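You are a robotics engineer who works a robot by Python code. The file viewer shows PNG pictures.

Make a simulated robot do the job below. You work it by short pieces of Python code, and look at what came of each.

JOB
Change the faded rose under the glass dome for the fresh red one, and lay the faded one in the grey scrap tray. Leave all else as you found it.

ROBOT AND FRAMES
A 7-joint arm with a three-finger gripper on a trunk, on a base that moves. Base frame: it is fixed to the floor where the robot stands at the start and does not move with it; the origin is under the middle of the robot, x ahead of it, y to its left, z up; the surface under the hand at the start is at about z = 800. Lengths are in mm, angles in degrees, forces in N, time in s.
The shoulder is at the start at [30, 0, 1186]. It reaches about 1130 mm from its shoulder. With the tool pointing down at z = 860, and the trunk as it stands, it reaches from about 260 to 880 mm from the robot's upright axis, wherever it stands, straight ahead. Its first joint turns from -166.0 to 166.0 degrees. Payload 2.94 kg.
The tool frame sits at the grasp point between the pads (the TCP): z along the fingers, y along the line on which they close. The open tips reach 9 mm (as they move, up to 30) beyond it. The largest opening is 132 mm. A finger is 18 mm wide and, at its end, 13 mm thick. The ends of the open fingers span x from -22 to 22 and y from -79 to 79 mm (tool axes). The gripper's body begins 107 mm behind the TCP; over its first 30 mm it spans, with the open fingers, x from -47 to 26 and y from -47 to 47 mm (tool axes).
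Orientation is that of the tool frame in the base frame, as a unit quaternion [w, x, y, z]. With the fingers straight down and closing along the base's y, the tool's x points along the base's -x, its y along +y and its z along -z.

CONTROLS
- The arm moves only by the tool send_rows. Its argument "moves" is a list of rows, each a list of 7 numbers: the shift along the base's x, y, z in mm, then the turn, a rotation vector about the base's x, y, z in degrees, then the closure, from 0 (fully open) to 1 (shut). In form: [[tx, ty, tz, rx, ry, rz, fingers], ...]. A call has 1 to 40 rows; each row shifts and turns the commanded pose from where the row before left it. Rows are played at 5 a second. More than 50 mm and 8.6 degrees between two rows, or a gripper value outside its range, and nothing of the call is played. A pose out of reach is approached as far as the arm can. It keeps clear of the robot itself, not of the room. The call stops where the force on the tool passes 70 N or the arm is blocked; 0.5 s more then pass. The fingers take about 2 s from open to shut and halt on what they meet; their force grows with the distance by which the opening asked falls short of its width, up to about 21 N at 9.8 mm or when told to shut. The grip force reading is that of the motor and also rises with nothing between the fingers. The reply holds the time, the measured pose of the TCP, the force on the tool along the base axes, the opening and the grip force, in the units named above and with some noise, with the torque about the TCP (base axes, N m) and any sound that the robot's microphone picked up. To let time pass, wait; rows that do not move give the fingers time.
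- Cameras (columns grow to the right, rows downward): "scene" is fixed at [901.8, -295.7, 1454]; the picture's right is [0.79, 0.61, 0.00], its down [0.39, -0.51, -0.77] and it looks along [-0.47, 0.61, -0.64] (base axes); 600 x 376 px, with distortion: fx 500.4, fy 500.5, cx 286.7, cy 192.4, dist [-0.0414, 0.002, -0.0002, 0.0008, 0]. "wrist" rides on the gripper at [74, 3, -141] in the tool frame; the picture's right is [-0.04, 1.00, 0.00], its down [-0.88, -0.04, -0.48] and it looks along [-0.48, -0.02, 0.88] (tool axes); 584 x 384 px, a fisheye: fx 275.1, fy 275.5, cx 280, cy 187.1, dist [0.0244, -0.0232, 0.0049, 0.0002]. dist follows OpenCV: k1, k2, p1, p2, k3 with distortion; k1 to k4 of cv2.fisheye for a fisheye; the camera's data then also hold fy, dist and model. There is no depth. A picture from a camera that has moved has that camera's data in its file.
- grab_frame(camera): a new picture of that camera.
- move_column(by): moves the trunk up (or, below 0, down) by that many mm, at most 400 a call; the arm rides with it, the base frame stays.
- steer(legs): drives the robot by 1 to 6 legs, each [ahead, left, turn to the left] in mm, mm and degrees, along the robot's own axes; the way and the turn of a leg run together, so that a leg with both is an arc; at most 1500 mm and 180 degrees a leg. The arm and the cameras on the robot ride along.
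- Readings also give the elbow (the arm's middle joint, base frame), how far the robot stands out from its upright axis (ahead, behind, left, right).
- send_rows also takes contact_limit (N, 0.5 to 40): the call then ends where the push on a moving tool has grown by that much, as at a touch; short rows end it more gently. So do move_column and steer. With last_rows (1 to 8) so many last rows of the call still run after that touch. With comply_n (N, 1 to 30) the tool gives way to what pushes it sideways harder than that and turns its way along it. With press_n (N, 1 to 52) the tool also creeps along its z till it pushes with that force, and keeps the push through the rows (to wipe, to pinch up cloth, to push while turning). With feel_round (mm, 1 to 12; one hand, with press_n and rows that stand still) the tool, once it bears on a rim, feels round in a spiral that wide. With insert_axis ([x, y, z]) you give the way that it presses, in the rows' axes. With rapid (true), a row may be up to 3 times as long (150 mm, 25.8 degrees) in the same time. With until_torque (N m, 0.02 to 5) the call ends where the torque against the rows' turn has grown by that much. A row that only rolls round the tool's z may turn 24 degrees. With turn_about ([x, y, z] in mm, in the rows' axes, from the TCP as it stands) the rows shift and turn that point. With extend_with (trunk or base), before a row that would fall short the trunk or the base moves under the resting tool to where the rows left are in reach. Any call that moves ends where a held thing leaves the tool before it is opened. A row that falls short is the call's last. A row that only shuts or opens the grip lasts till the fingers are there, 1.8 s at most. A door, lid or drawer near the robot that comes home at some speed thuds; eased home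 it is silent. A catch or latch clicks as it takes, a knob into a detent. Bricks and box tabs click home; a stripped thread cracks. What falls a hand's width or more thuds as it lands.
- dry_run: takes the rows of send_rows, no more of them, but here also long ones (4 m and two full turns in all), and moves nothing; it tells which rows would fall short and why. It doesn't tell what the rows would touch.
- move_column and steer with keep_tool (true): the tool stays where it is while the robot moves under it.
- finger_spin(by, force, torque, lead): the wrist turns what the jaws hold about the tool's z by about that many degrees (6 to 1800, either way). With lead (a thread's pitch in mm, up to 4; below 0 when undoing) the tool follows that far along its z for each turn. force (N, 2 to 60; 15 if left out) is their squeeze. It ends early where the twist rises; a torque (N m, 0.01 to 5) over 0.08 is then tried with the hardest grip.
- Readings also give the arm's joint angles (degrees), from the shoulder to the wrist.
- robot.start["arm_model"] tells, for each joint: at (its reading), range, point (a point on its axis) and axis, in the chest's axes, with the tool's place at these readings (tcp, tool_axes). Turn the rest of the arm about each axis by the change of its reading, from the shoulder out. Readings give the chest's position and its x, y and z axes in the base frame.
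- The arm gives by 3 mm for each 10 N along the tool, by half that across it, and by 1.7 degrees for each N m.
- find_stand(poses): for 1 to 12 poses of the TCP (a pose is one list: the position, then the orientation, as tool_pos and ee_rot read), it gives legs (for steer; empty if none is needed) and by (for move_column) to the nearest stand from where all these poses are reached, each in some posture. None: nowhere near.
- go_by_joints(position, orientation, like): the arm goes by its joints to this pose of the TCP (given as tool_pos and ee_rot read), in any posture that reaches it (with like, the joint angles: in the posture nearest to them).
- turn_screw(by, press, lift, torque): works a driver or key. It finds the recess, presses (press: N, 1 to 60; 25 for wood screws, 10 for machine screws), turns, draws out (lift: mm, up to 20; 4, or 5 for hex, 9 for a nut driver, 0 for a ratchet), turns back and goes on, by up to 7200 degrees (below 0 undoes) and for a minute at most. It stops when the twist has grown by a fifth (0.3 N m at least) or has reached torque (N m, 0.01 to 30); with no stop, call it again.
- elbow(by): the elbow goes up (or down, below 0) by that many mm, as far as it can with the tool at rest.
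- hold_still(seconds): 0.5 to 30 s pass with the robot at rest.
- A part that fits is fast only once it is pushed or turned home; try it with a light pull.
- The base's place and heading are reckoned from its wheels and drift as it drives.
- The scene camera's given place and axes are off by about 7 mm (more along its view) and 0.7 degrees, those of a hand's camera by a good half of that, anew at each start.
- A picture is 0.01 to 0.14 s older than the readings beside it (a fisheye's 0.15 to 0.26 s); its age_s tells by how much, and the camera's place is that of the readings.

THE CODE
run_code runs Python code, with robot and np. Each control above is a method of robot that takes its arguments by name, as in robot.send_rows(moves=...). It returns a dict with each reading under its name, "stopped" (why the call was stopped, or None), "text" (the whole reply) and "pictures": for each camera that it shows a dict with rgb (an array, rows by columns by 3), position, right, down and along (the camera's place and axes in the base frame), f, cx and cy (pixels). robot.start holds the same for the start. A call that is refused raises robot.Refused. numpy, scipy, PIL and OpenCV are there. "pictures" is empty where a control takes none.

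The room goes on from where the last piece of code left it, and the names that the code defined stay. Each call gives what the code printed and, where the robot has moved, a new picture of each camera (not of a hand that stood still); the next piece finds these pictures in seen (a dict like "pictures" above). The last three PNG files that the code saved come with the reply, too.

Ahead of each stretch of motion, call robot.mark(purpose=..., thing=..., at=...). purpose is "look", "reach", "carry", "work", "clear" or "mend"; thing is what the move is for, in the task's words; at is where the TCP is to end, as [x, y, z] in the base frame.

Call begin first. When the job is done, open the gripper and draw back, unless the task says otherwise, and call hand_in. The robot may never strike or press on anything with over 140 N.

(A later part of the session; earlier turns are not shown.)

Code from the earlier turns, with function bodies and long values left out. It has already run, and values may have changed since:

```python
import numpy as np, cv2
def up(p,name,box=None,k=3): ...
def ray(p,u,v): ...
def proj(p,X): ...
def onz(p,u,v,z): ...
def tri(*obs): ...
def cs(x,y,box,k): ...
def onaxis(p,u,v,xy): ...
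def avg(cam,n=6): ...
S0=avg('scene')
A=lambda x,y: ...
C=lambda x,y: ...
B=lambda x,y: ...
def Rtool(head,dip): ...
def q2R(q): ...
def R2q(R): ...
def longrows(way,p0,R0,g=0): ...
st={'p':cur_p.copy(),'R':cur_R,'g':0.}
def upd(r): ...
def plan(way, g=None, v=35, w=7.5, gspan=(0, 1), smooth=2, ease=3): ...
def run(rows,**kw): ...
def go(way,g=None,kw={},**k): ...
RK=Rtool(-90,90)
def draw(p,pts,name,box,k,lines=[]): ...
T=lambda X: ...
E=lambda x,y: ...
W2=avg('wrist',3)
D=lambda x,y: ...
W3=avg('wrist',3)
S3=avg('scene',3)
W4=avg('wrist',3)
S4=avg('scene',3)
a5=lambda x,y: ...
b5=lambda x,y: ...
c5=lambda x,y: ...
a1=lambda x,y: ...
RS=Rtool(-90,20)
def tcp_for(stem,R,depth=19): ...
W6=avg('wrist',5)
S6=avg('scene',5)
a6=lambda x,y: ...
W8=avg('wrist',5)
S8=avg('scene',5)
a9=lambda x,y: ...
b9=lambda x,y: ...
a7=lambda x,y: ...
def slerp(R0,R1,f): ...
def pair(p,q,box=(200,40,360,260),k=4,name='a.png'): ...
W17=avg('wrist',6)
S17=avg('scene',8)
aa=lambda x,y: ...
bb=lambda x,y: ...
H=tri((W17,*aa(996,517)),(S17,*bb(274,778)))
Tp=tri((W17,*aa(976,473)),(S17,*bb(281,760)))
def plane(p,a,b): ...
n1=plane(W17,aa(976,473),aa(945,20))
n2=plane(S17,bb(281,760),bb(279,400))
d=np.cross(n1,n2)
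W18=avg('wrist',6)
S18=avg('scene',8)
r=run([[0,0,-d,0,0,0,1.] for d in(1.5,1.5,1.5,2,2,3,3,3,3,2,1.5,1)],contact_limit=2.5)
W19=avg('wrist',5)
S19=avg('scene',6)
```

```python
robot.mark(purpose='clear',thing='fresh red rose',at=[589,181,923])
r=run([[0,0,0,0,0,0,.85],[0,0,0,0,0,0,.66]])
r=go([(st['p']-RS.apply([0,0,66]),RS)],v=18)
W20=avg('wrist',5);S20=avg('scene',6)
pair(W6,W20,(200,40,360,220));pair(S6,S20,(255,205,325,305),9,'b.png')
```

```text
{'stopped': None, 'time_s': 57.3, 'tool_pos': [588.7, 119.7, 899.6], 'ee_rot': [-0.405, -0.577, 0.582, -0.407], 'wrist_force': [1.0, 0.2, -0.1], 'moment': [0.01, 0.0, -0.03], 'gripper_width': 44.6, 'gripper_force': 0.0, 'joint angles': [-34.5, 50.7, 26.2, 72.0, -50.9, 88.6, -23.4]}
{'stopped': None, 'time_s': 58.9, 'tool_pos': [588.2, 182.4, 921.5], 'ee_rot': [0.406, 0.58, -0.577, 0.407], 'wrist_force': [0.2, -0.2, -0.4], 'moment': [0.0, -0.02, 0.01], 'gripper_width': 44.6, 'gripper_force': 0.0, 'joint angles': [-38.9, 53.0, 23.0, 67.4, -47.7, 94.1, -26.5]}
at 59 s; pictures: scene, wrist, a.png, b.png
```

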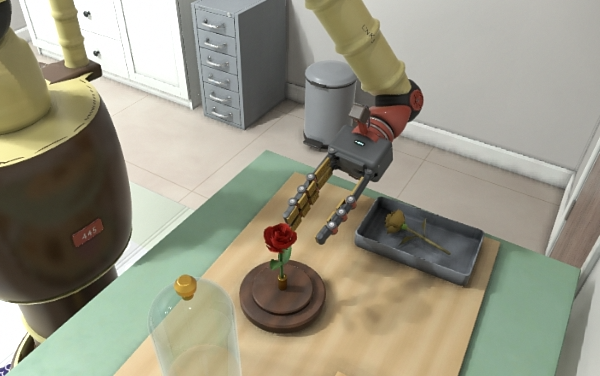

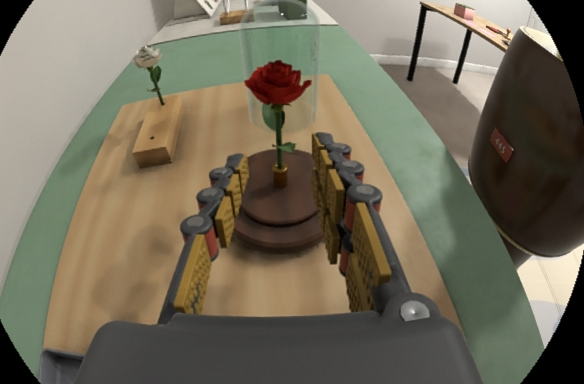

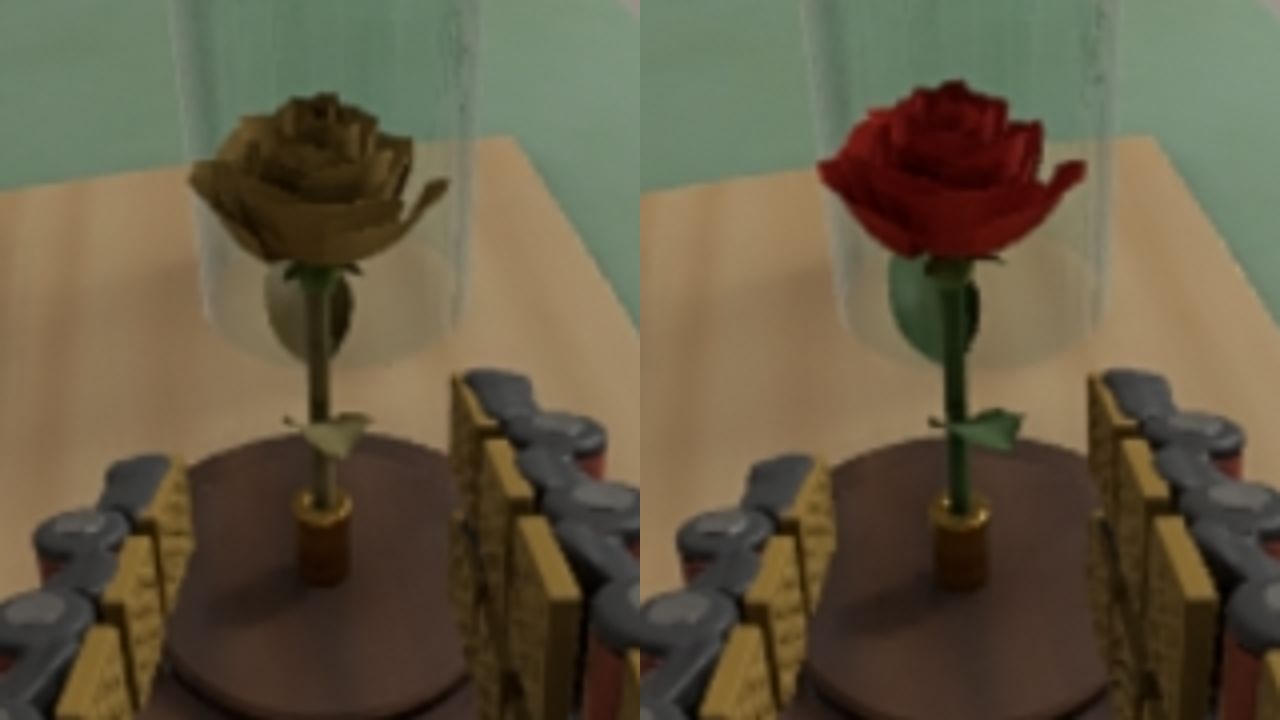

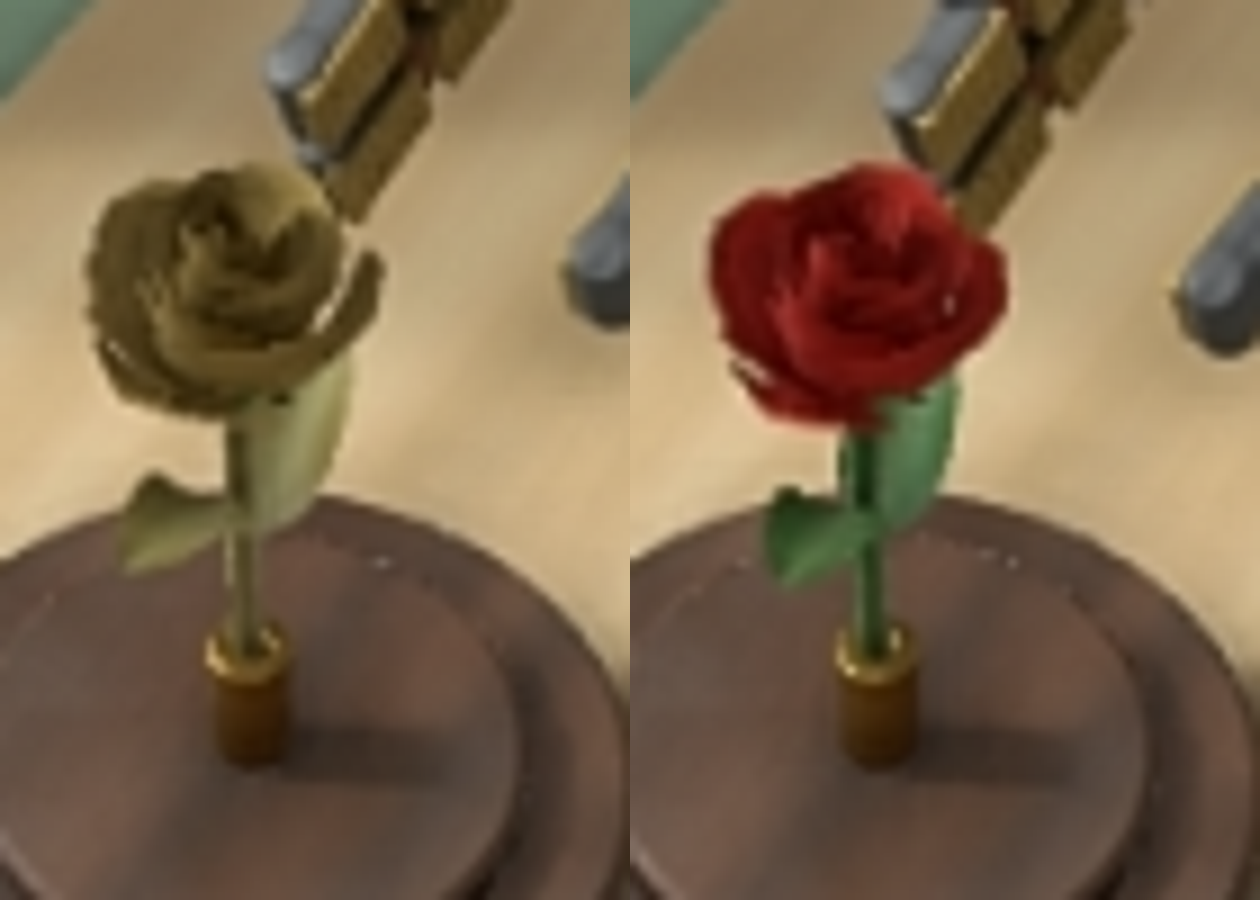

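```python
PK=np.array([584.2,-72.1,1024])
robot.mark(purpose='reach',thing='glass dome',at=[float(x) for x in PK])
r=go([((588,195,990),Rtool(-90,30)),((586,120,1058),Rtool(-90,58)),((584.2,-72.1,1095),RK),((584.2,-72.1,1050),RK),((584.2,-72.1,1036),RK),(PK,RK)],v=30,w=6.5)
W21=avg('wrist',4);S21=avg('scene',3)
pair(W2,W21,(210,60,350,220))
```

```text
{'stopped': None, 'time_s': 63.1, 'tool_pos': [583.2, -72.8, 1024.5], 'ee_rot': [0.001, 0.708, -0.707, -0.003], 'wrist_force': [0.1, -0.6, 0.2], 'moment': [0.0, -0.02, 0.01], 'gripper_width': 44.6, 'gripper_force': 0.1, 'joint angles': [8.1, 10.6, 25.1, 98.6, 0.5, 44.8, -98.5]}
at 63 s; pictures: scene, wrist, a.png
```

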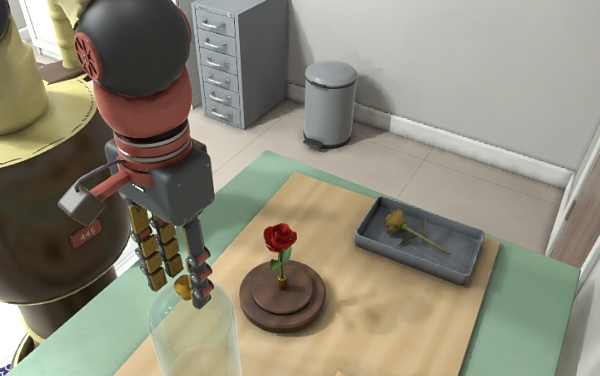

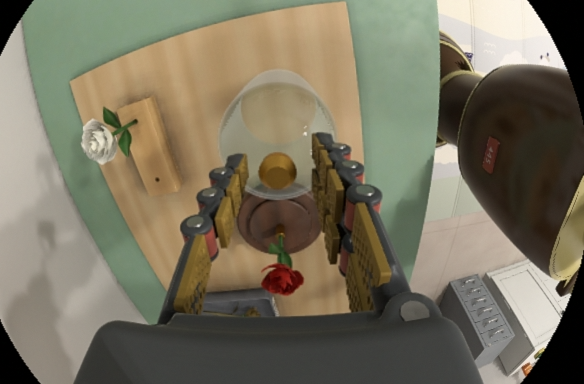

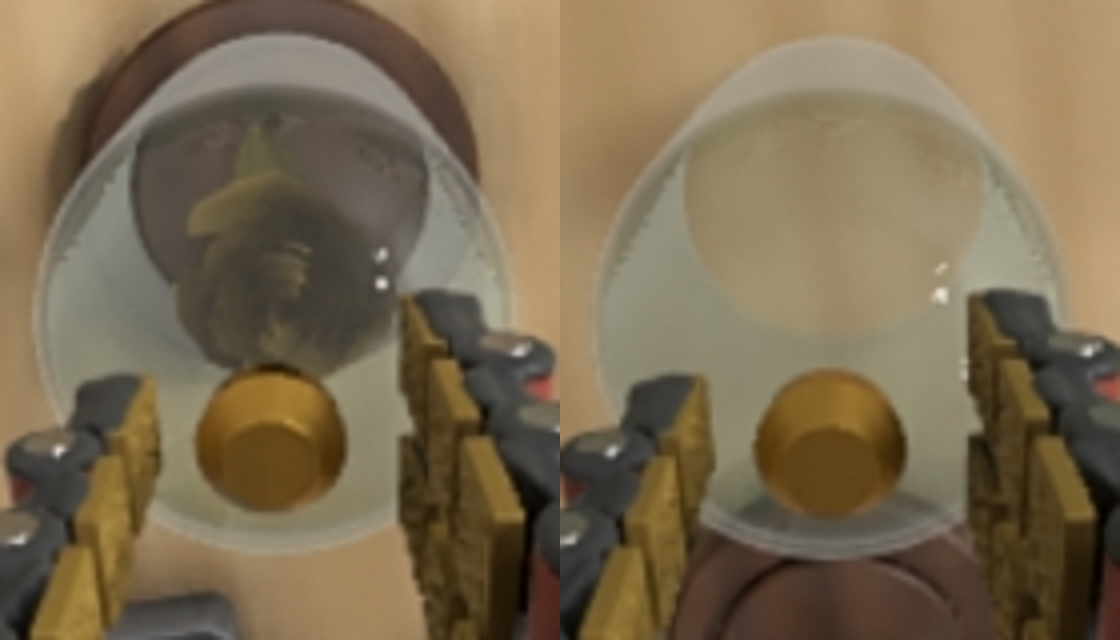

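```python
r=run([[0.8,0.6,0,0,0,0,0.72],[0,0,0,0,0,0,1.],[0,0,0,0,0,0,1.],[0,0,0,0,0,0,1.]])
W22=avg('wrist',4)
pair(W3,W22,(210,60,350,220))
```

```text
{'stopped': None, 'time_s': 65.4, 'tool_pos': [585.6, -72.9, 1025.0], 'ee_rot': [0.001, 0.708, -0.707, -0.003], 'wrist_force': [1.0, -0.2, -0.4], 'moment': [-0.02, 0.0, 0.02], 'gripper_width': 25.0, 'gripper_force': 20.5, 'joint angles': [8.0, 10.7, 25.0, 98.4, 0.6, 44.9, -98.5]}
at 65 s; pictures: scene, wrist, a.png
```

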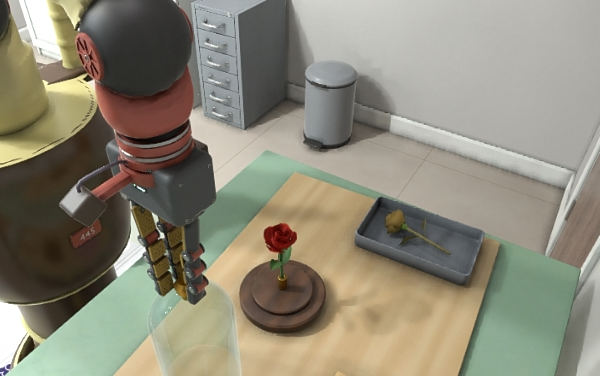

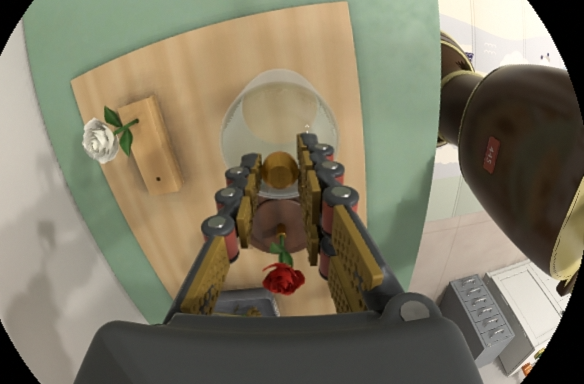

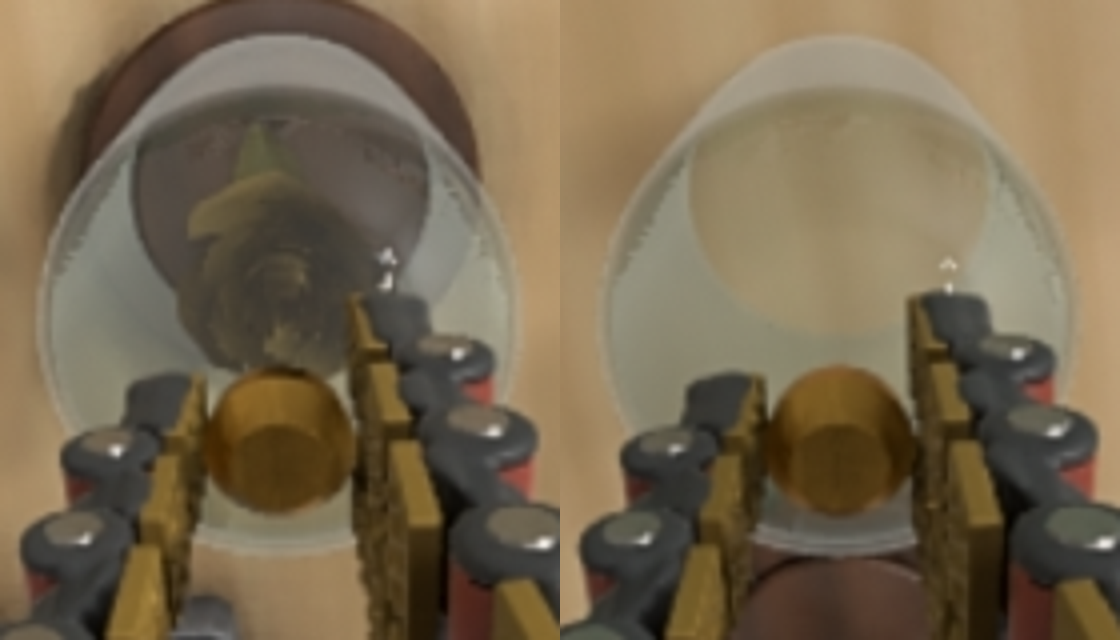

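```python
robot.mark(purpose='carry',thing='glass dome',at=[589,102,1044])
rows=[[0,0,3,0,0,0,1.]]
p_save=st['p'].copy();st['p']=st['p']+[0,0,3]
rows+=plan([((585,-72,1216),RK),((589.5,101.5,1216),RK),((589.5,101.5,1209),RK)],v=27,ease=4)
st['p']=p_save
r=run(rows)
W23=avg('wrist',4);S23=avg('scene',5)
pair(W4,W23,(210,45,350,205));pair(S4,S23,(220,60,350,340),4,'b.png')
```

```text
{'stopped': None, 'time_s': 69.6, 'tool_pos': [589.7, 102.9, 1208.0], 'ee_rot': [0.001, -0.706, 0.708, 0.001], 'wrist_force': [0.4, 0.3, -3.6], 'moment': [0.0, -0.03, 0.0], 'gripper_width': 25.0, 'gripper_force': 21.1, 'joint angles': [-10.8, 4.6, 15.7, 91.7, -0.1, 66.5, -79.2]}
at 70 s; pictures: scene, wrist, a.png, b.png
```

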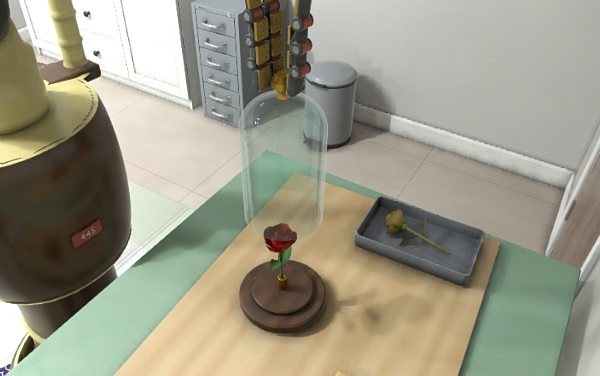

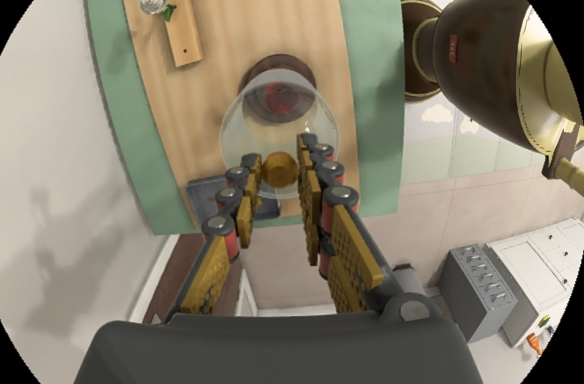

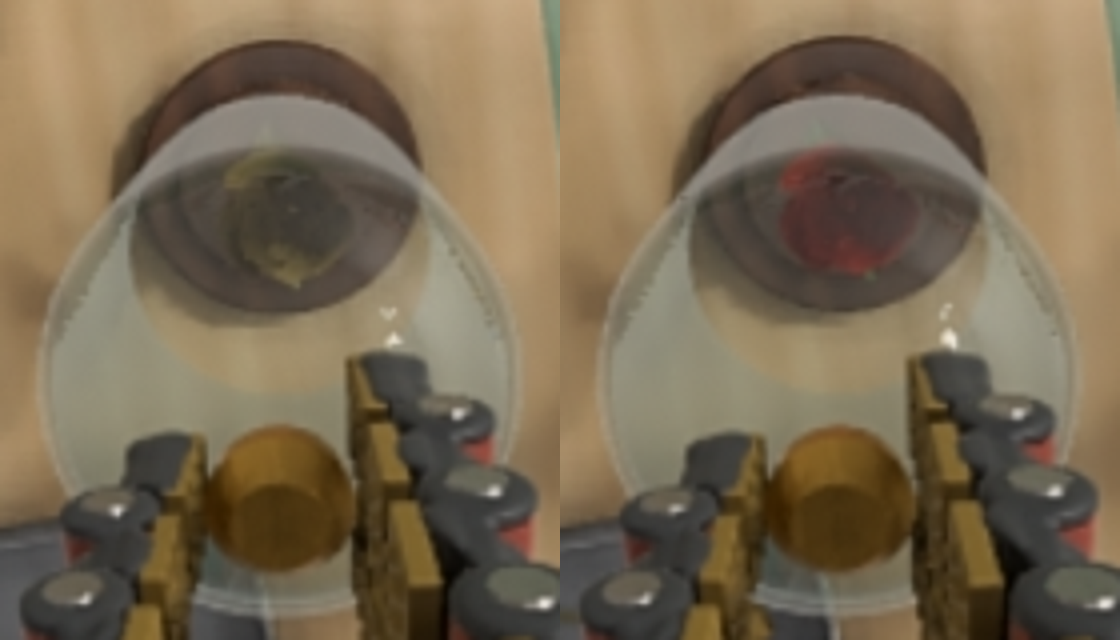

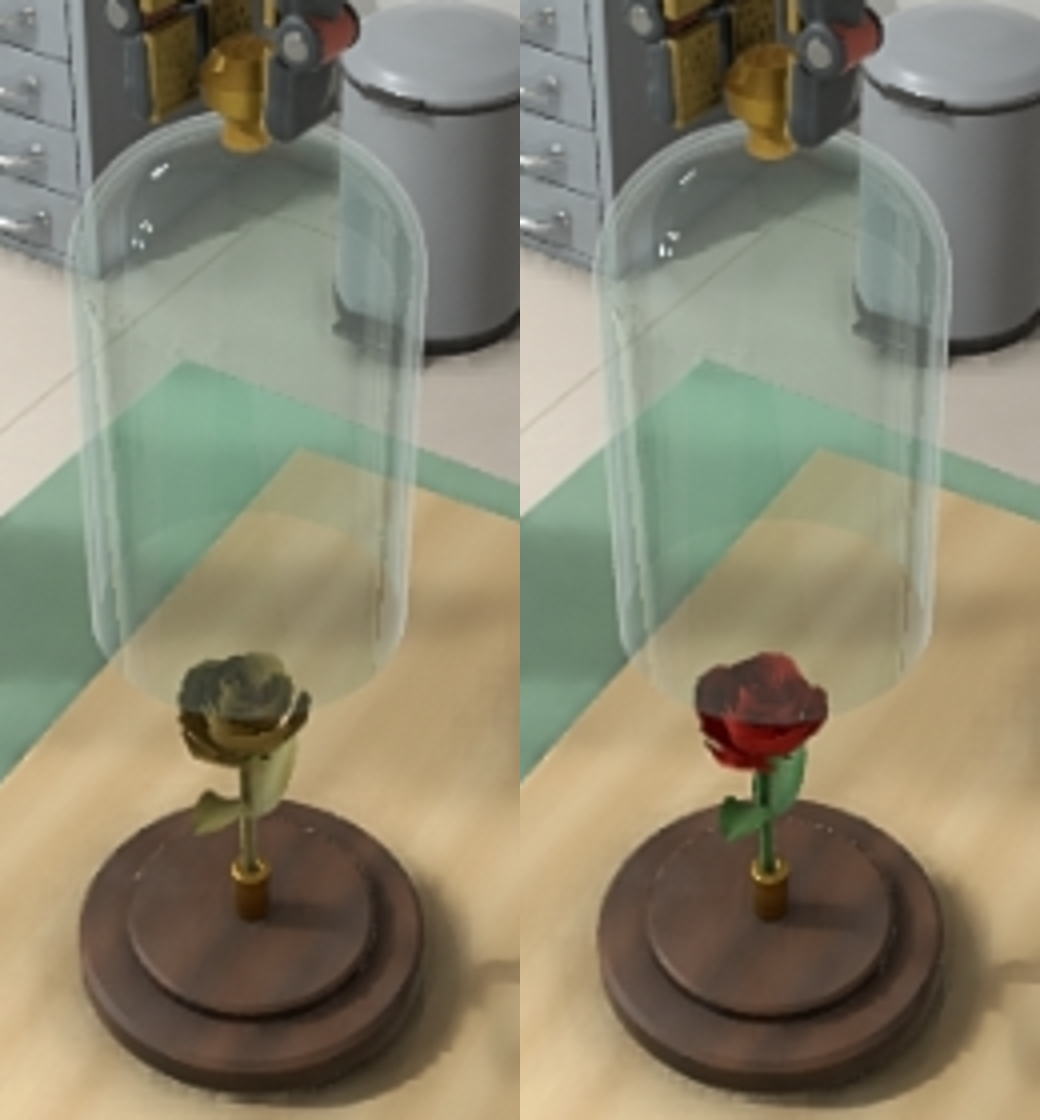

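```python
r=go([((588.8,101.6,1058),RK)],v=18,ease=4)
W24=avg('wrist',4);S24=avg('scene',6)
pair(W3,W24,(210,45,350,205));pair(S3,S24,(230,175,335,340),6,'b.png')
```

```text
{'stopped': None, 'time_s': 72.5, 'tool_pos': [587.7, 102.3, 1057.9], 'ee_rot': [0.001, -0.707, 0.707, 0.001], 'wrist_force': [-0.7, -0.3, -2.9], 'moment': [0.01, 0.0, -0.02], 'gripper_width': 25.0, 'gripper_force': 20.4, 'joint angles': [-10.7, 8.9, 24.2, 96.9, -0.1, 48.5, -79.3]}
at 73 s; pictures: scene, wrist, a.png, b.png
```

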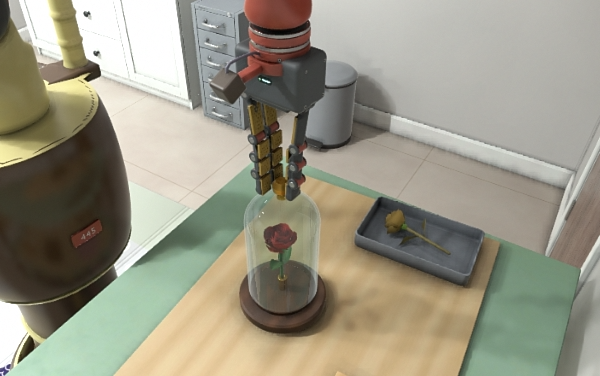

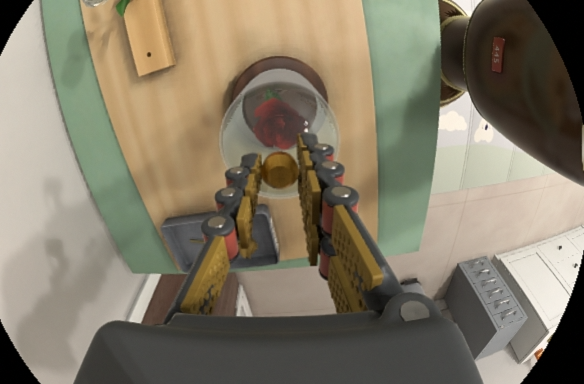

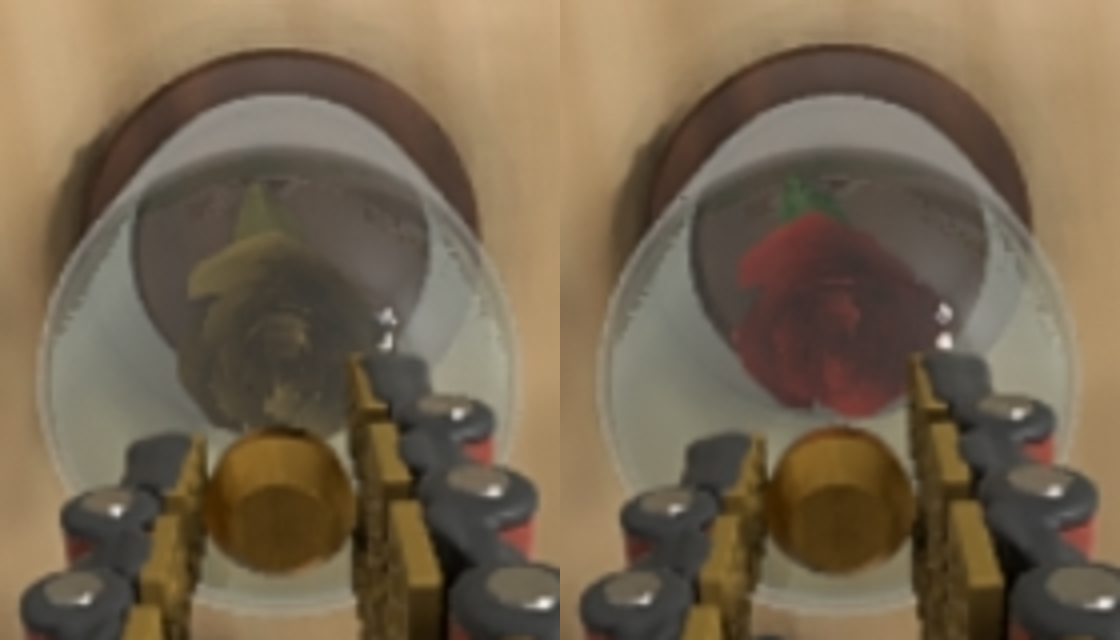

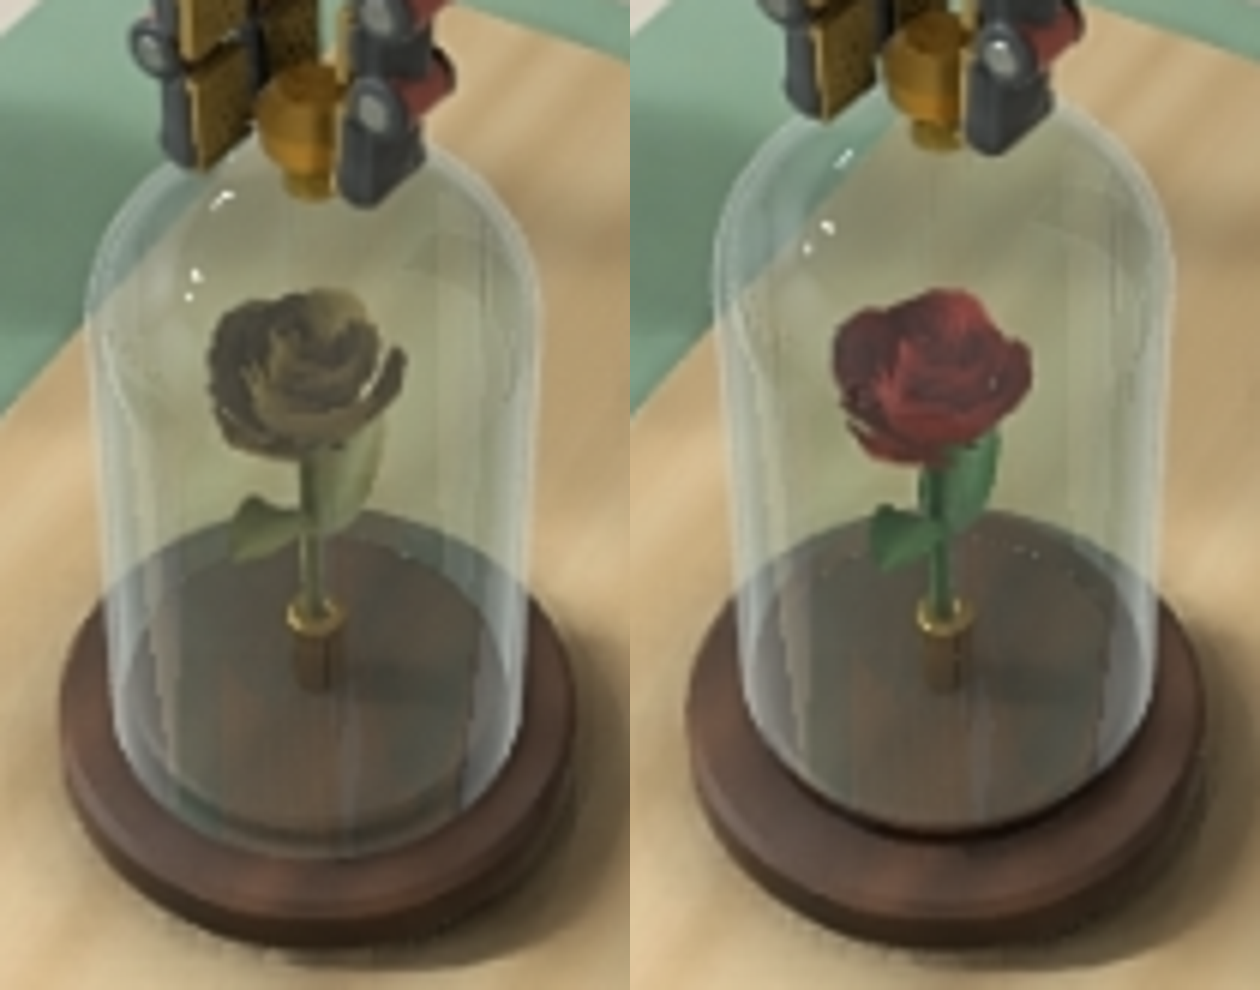

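```python
r=run([[0.8,-0.7,-2,0,0,0,1.]]+[[0,0,-2,0,0,0,1.]]*9,contact_limit=2.5);print(r['text'])
W25=avg('wrist',4);S25=avg('scene',6)
pair(W3,W25,(210,45,350,205));pair(S3,S25,(230,175,335,340),6,'b.png')
```

```text
{'stopped': "stopped in row 8: the force on the tool changed by as much as was asked; the commanded pose now lies on the row's line, as far along as the tool got", 'time_s': 74.6, 'tool_pos': [589.1, 100.7, 1044.6], 'ee_rot': [0.002, -0.706, 0.708, 0.001], 'wrist_force': [-0.4, 0.7, 1.1], 'moment': [0.05, 0.06, 0.01], 'gripper_width': 25.0, 'gripper_force': 21.4, 'joint angles': [-10.5, 9.7, 24.8, 96.8, 0.0, 47.2, -79.5]}
time_s: 74.6
tool_pos: [589.1, 100.7, 1044.6]
ee_rot: [0.002, -0.706, 0.708, 0.001]
wrist_force: [-0.4, 0.7, 1.1]
moment: [0.05, 0.06, 0.01]
gripper_width: 25.0
gripper_force: 21.4
joint angles: [-10.5, 9.7, 24.8, 96.8, 0.0, 47.2, -79.5]
elbow: [224.3, 35.7, 1568.4]
joints allow a turn about the tool's z of: [250.0, -90.0]
trunk travel left (down, up): [-250.0, 290.0]
robot x, y, heading: [1.9, 0.6, 0.0]
stands out: [647.0, 269.0, 275.0, 270.0]
chest position: [28.8, 2.3, 1188.5]
chest axes: [[0.9997, 0.0, -0.0241], [0.0, 1.0, -0.0017], [0.0241, 0.0017, 0.9997]]
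stopped in row 8: the force on the tool changed by as much as was asked; the commanded pose now lies on the row's line, as far along as the tool got
at 75 s; pictures: scene, wrist, a.png, b.png
```

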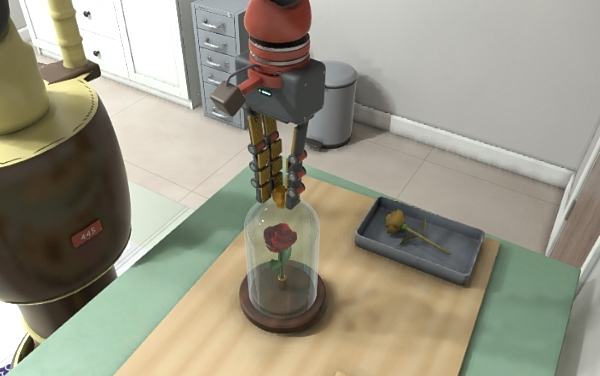

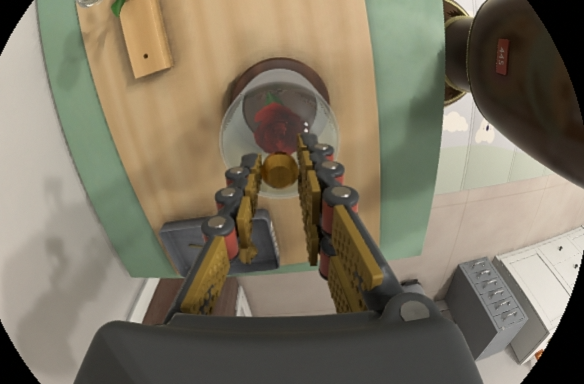

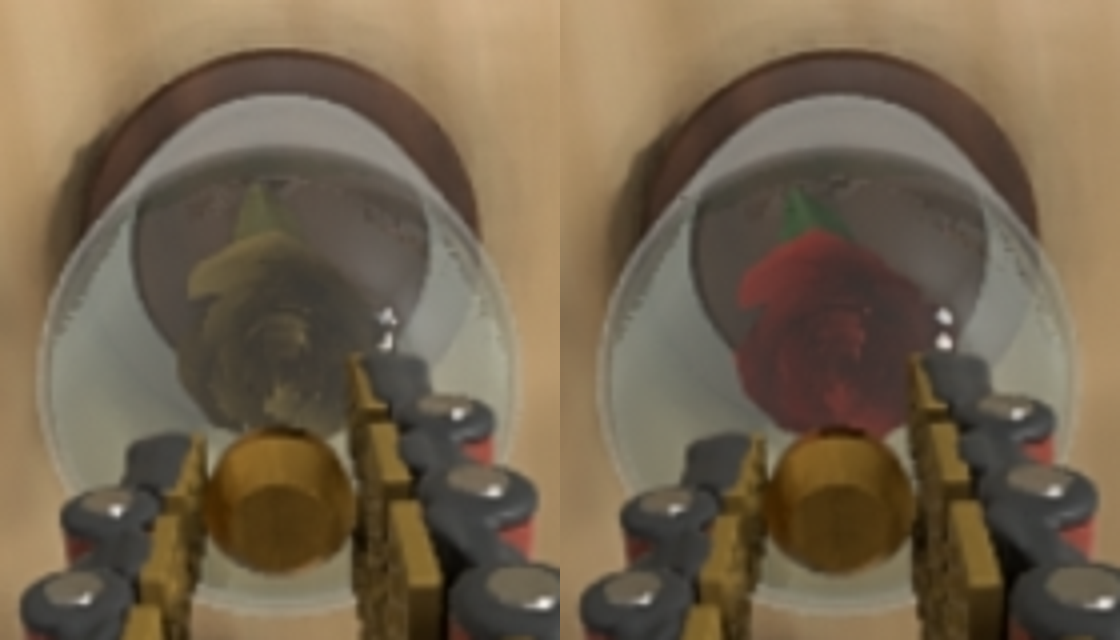

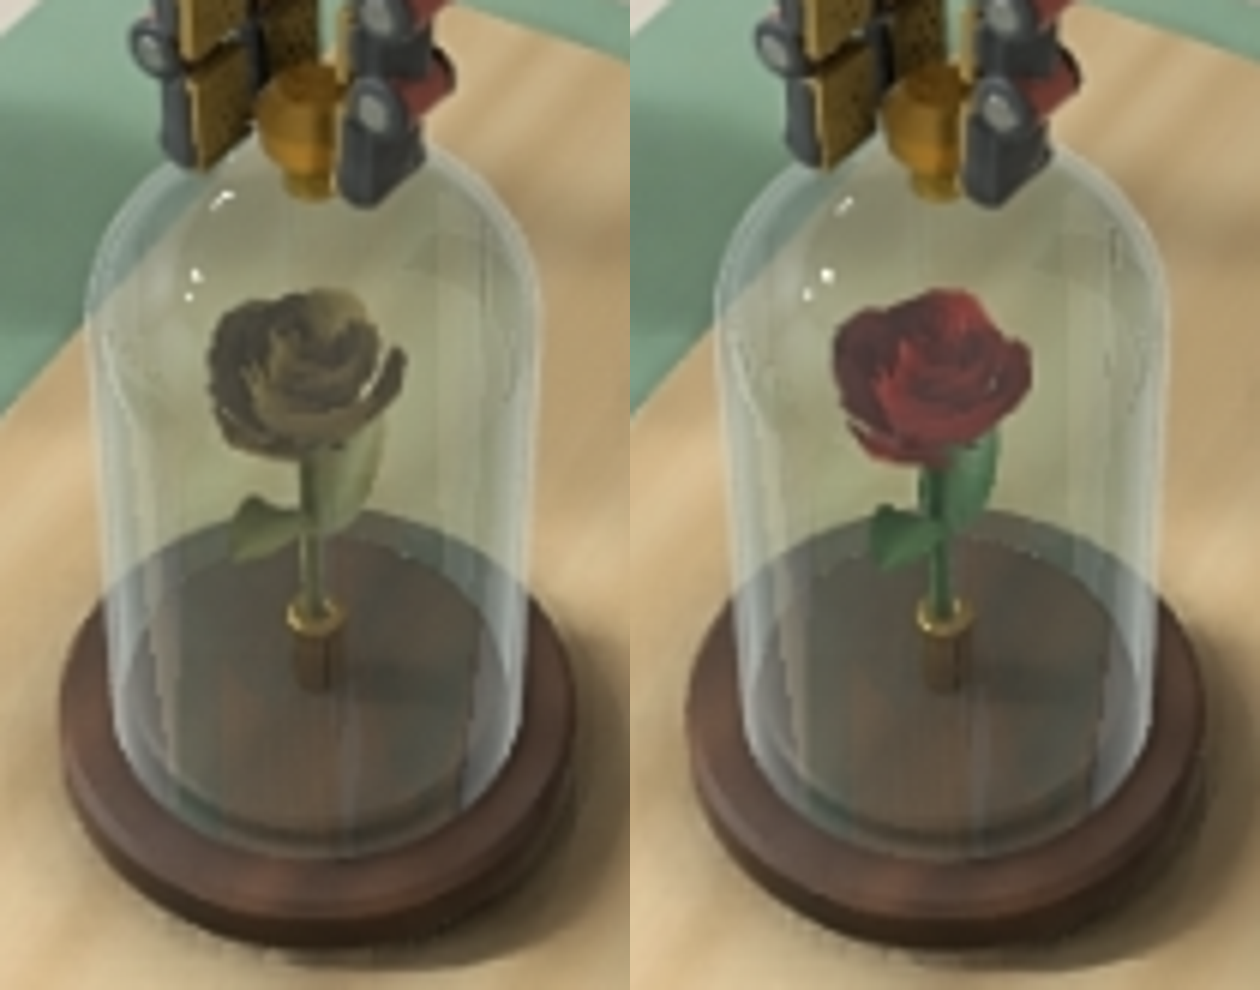

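```python
robot.mark(purpose='clear',thing='glass dome',at=[575,101,1175])
r=run([[0,0,0,0,0,0,0.66]])
r=go([((589,101,1095),RK),((575,101,1175),RK)],g=0.0,v=20,gspan=(0.1,1))
W26=avg('wrist',4);S26=avg('scene',6)
pair(S0,S26,(225,165,500,345),3,'b.png');up(W26,'a.png',(90,0,400,290),3)
```

```text
{'stopped': None, 'time_s': 76.0, 'tool_pos': [588.6, 99.4, 1044.3], 'ee_rot': [0.001, -0.706, 0.708, 0.001], 'wrist_force': [-0.2, 0.6, 0.0], 'moment': [0.04, 0.03, 0.0], 'gripper_width': 44.5, 'gripper_force': 0.1, 'joint angles': [-10.4, 9.7, 24.9, 97.0, 0.0, 47.1, -79.6]}
{'stopped': None, 'time_s': 78.4, 'tool_pos': [575.8, 102.3, 1174.0], 'ee_rot': [0.0, -0.707, 0.708, -0.004], 'wrist_force': [0.1, 0.3, 0.0], 'moment': [-0.02, -0.01, 0.01], 'gripper_width': 131.5, 'gripper_force': 0.0, 'joint angles': [-11.3, 3.1, 18.5, 95.1, -0.6, 61.8, -78.4]}
at 78 s; pictures: scene, wrist, b.png, a.png
```

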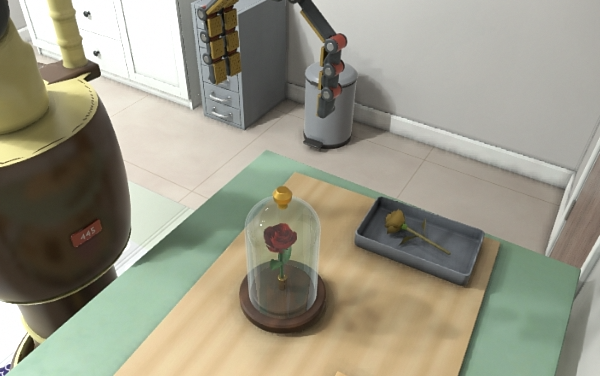

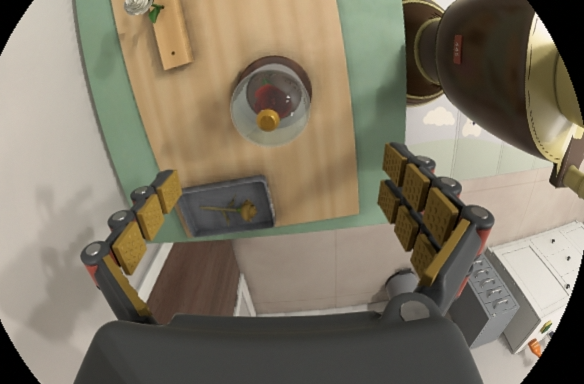

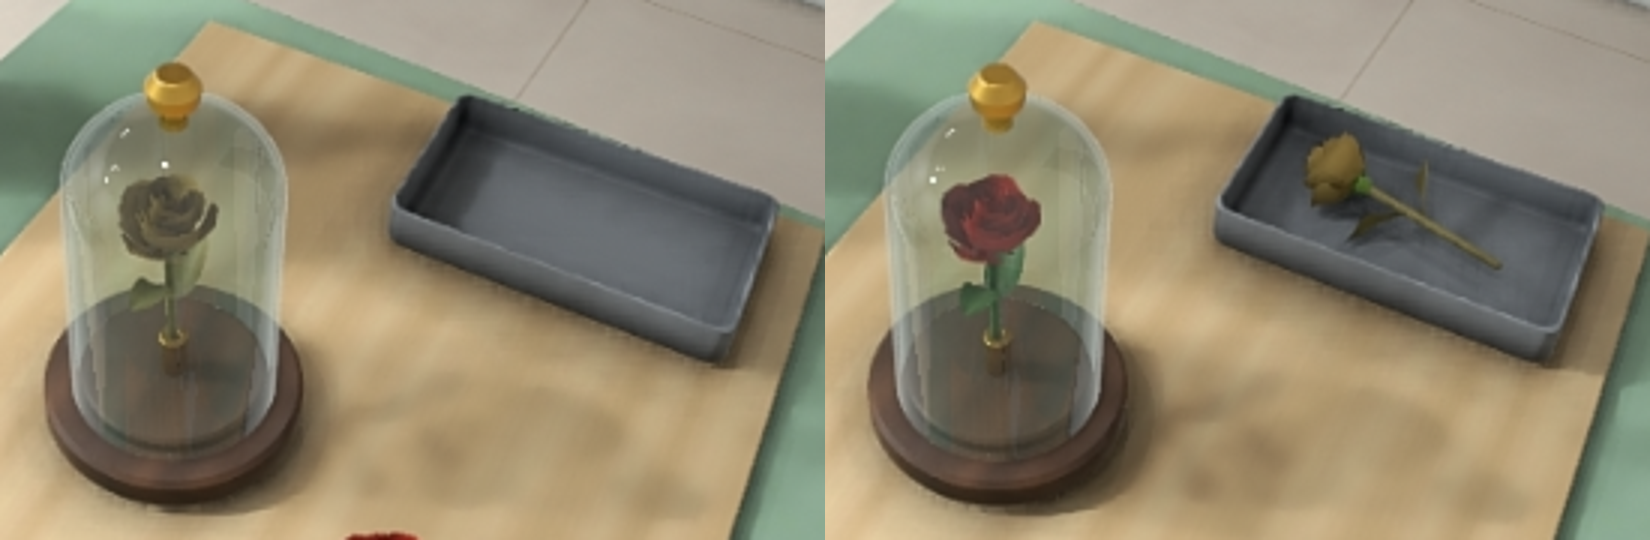

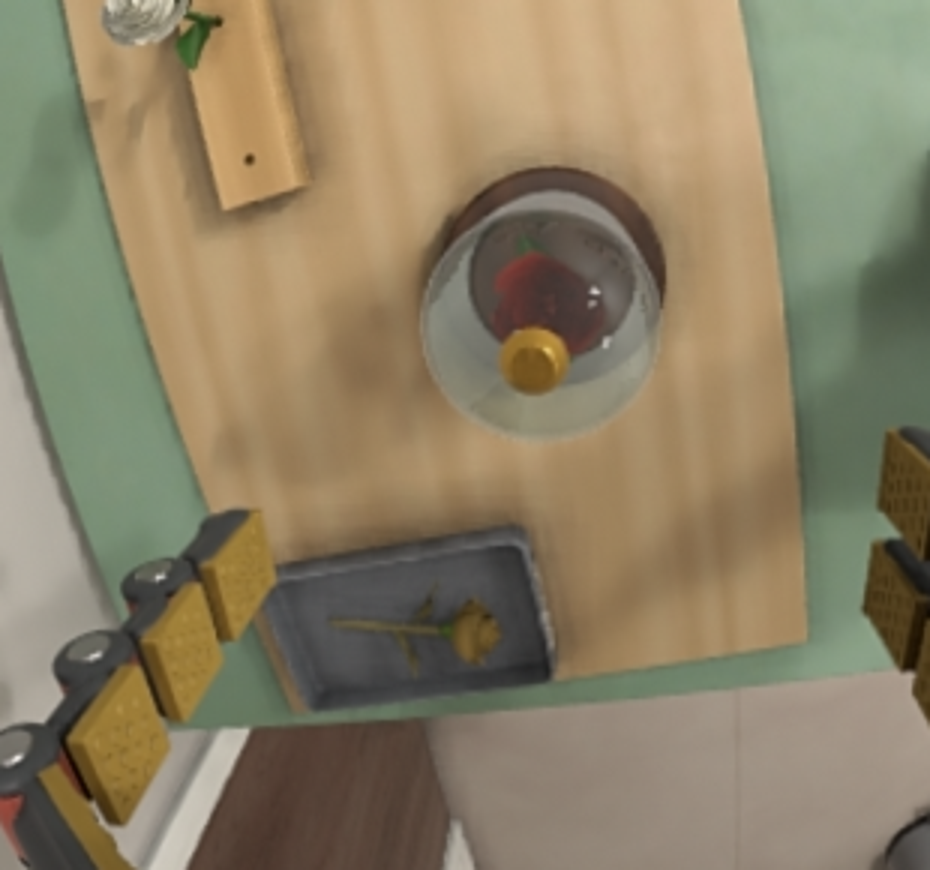

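Request:
hand_in()

```text
Handed in.
```

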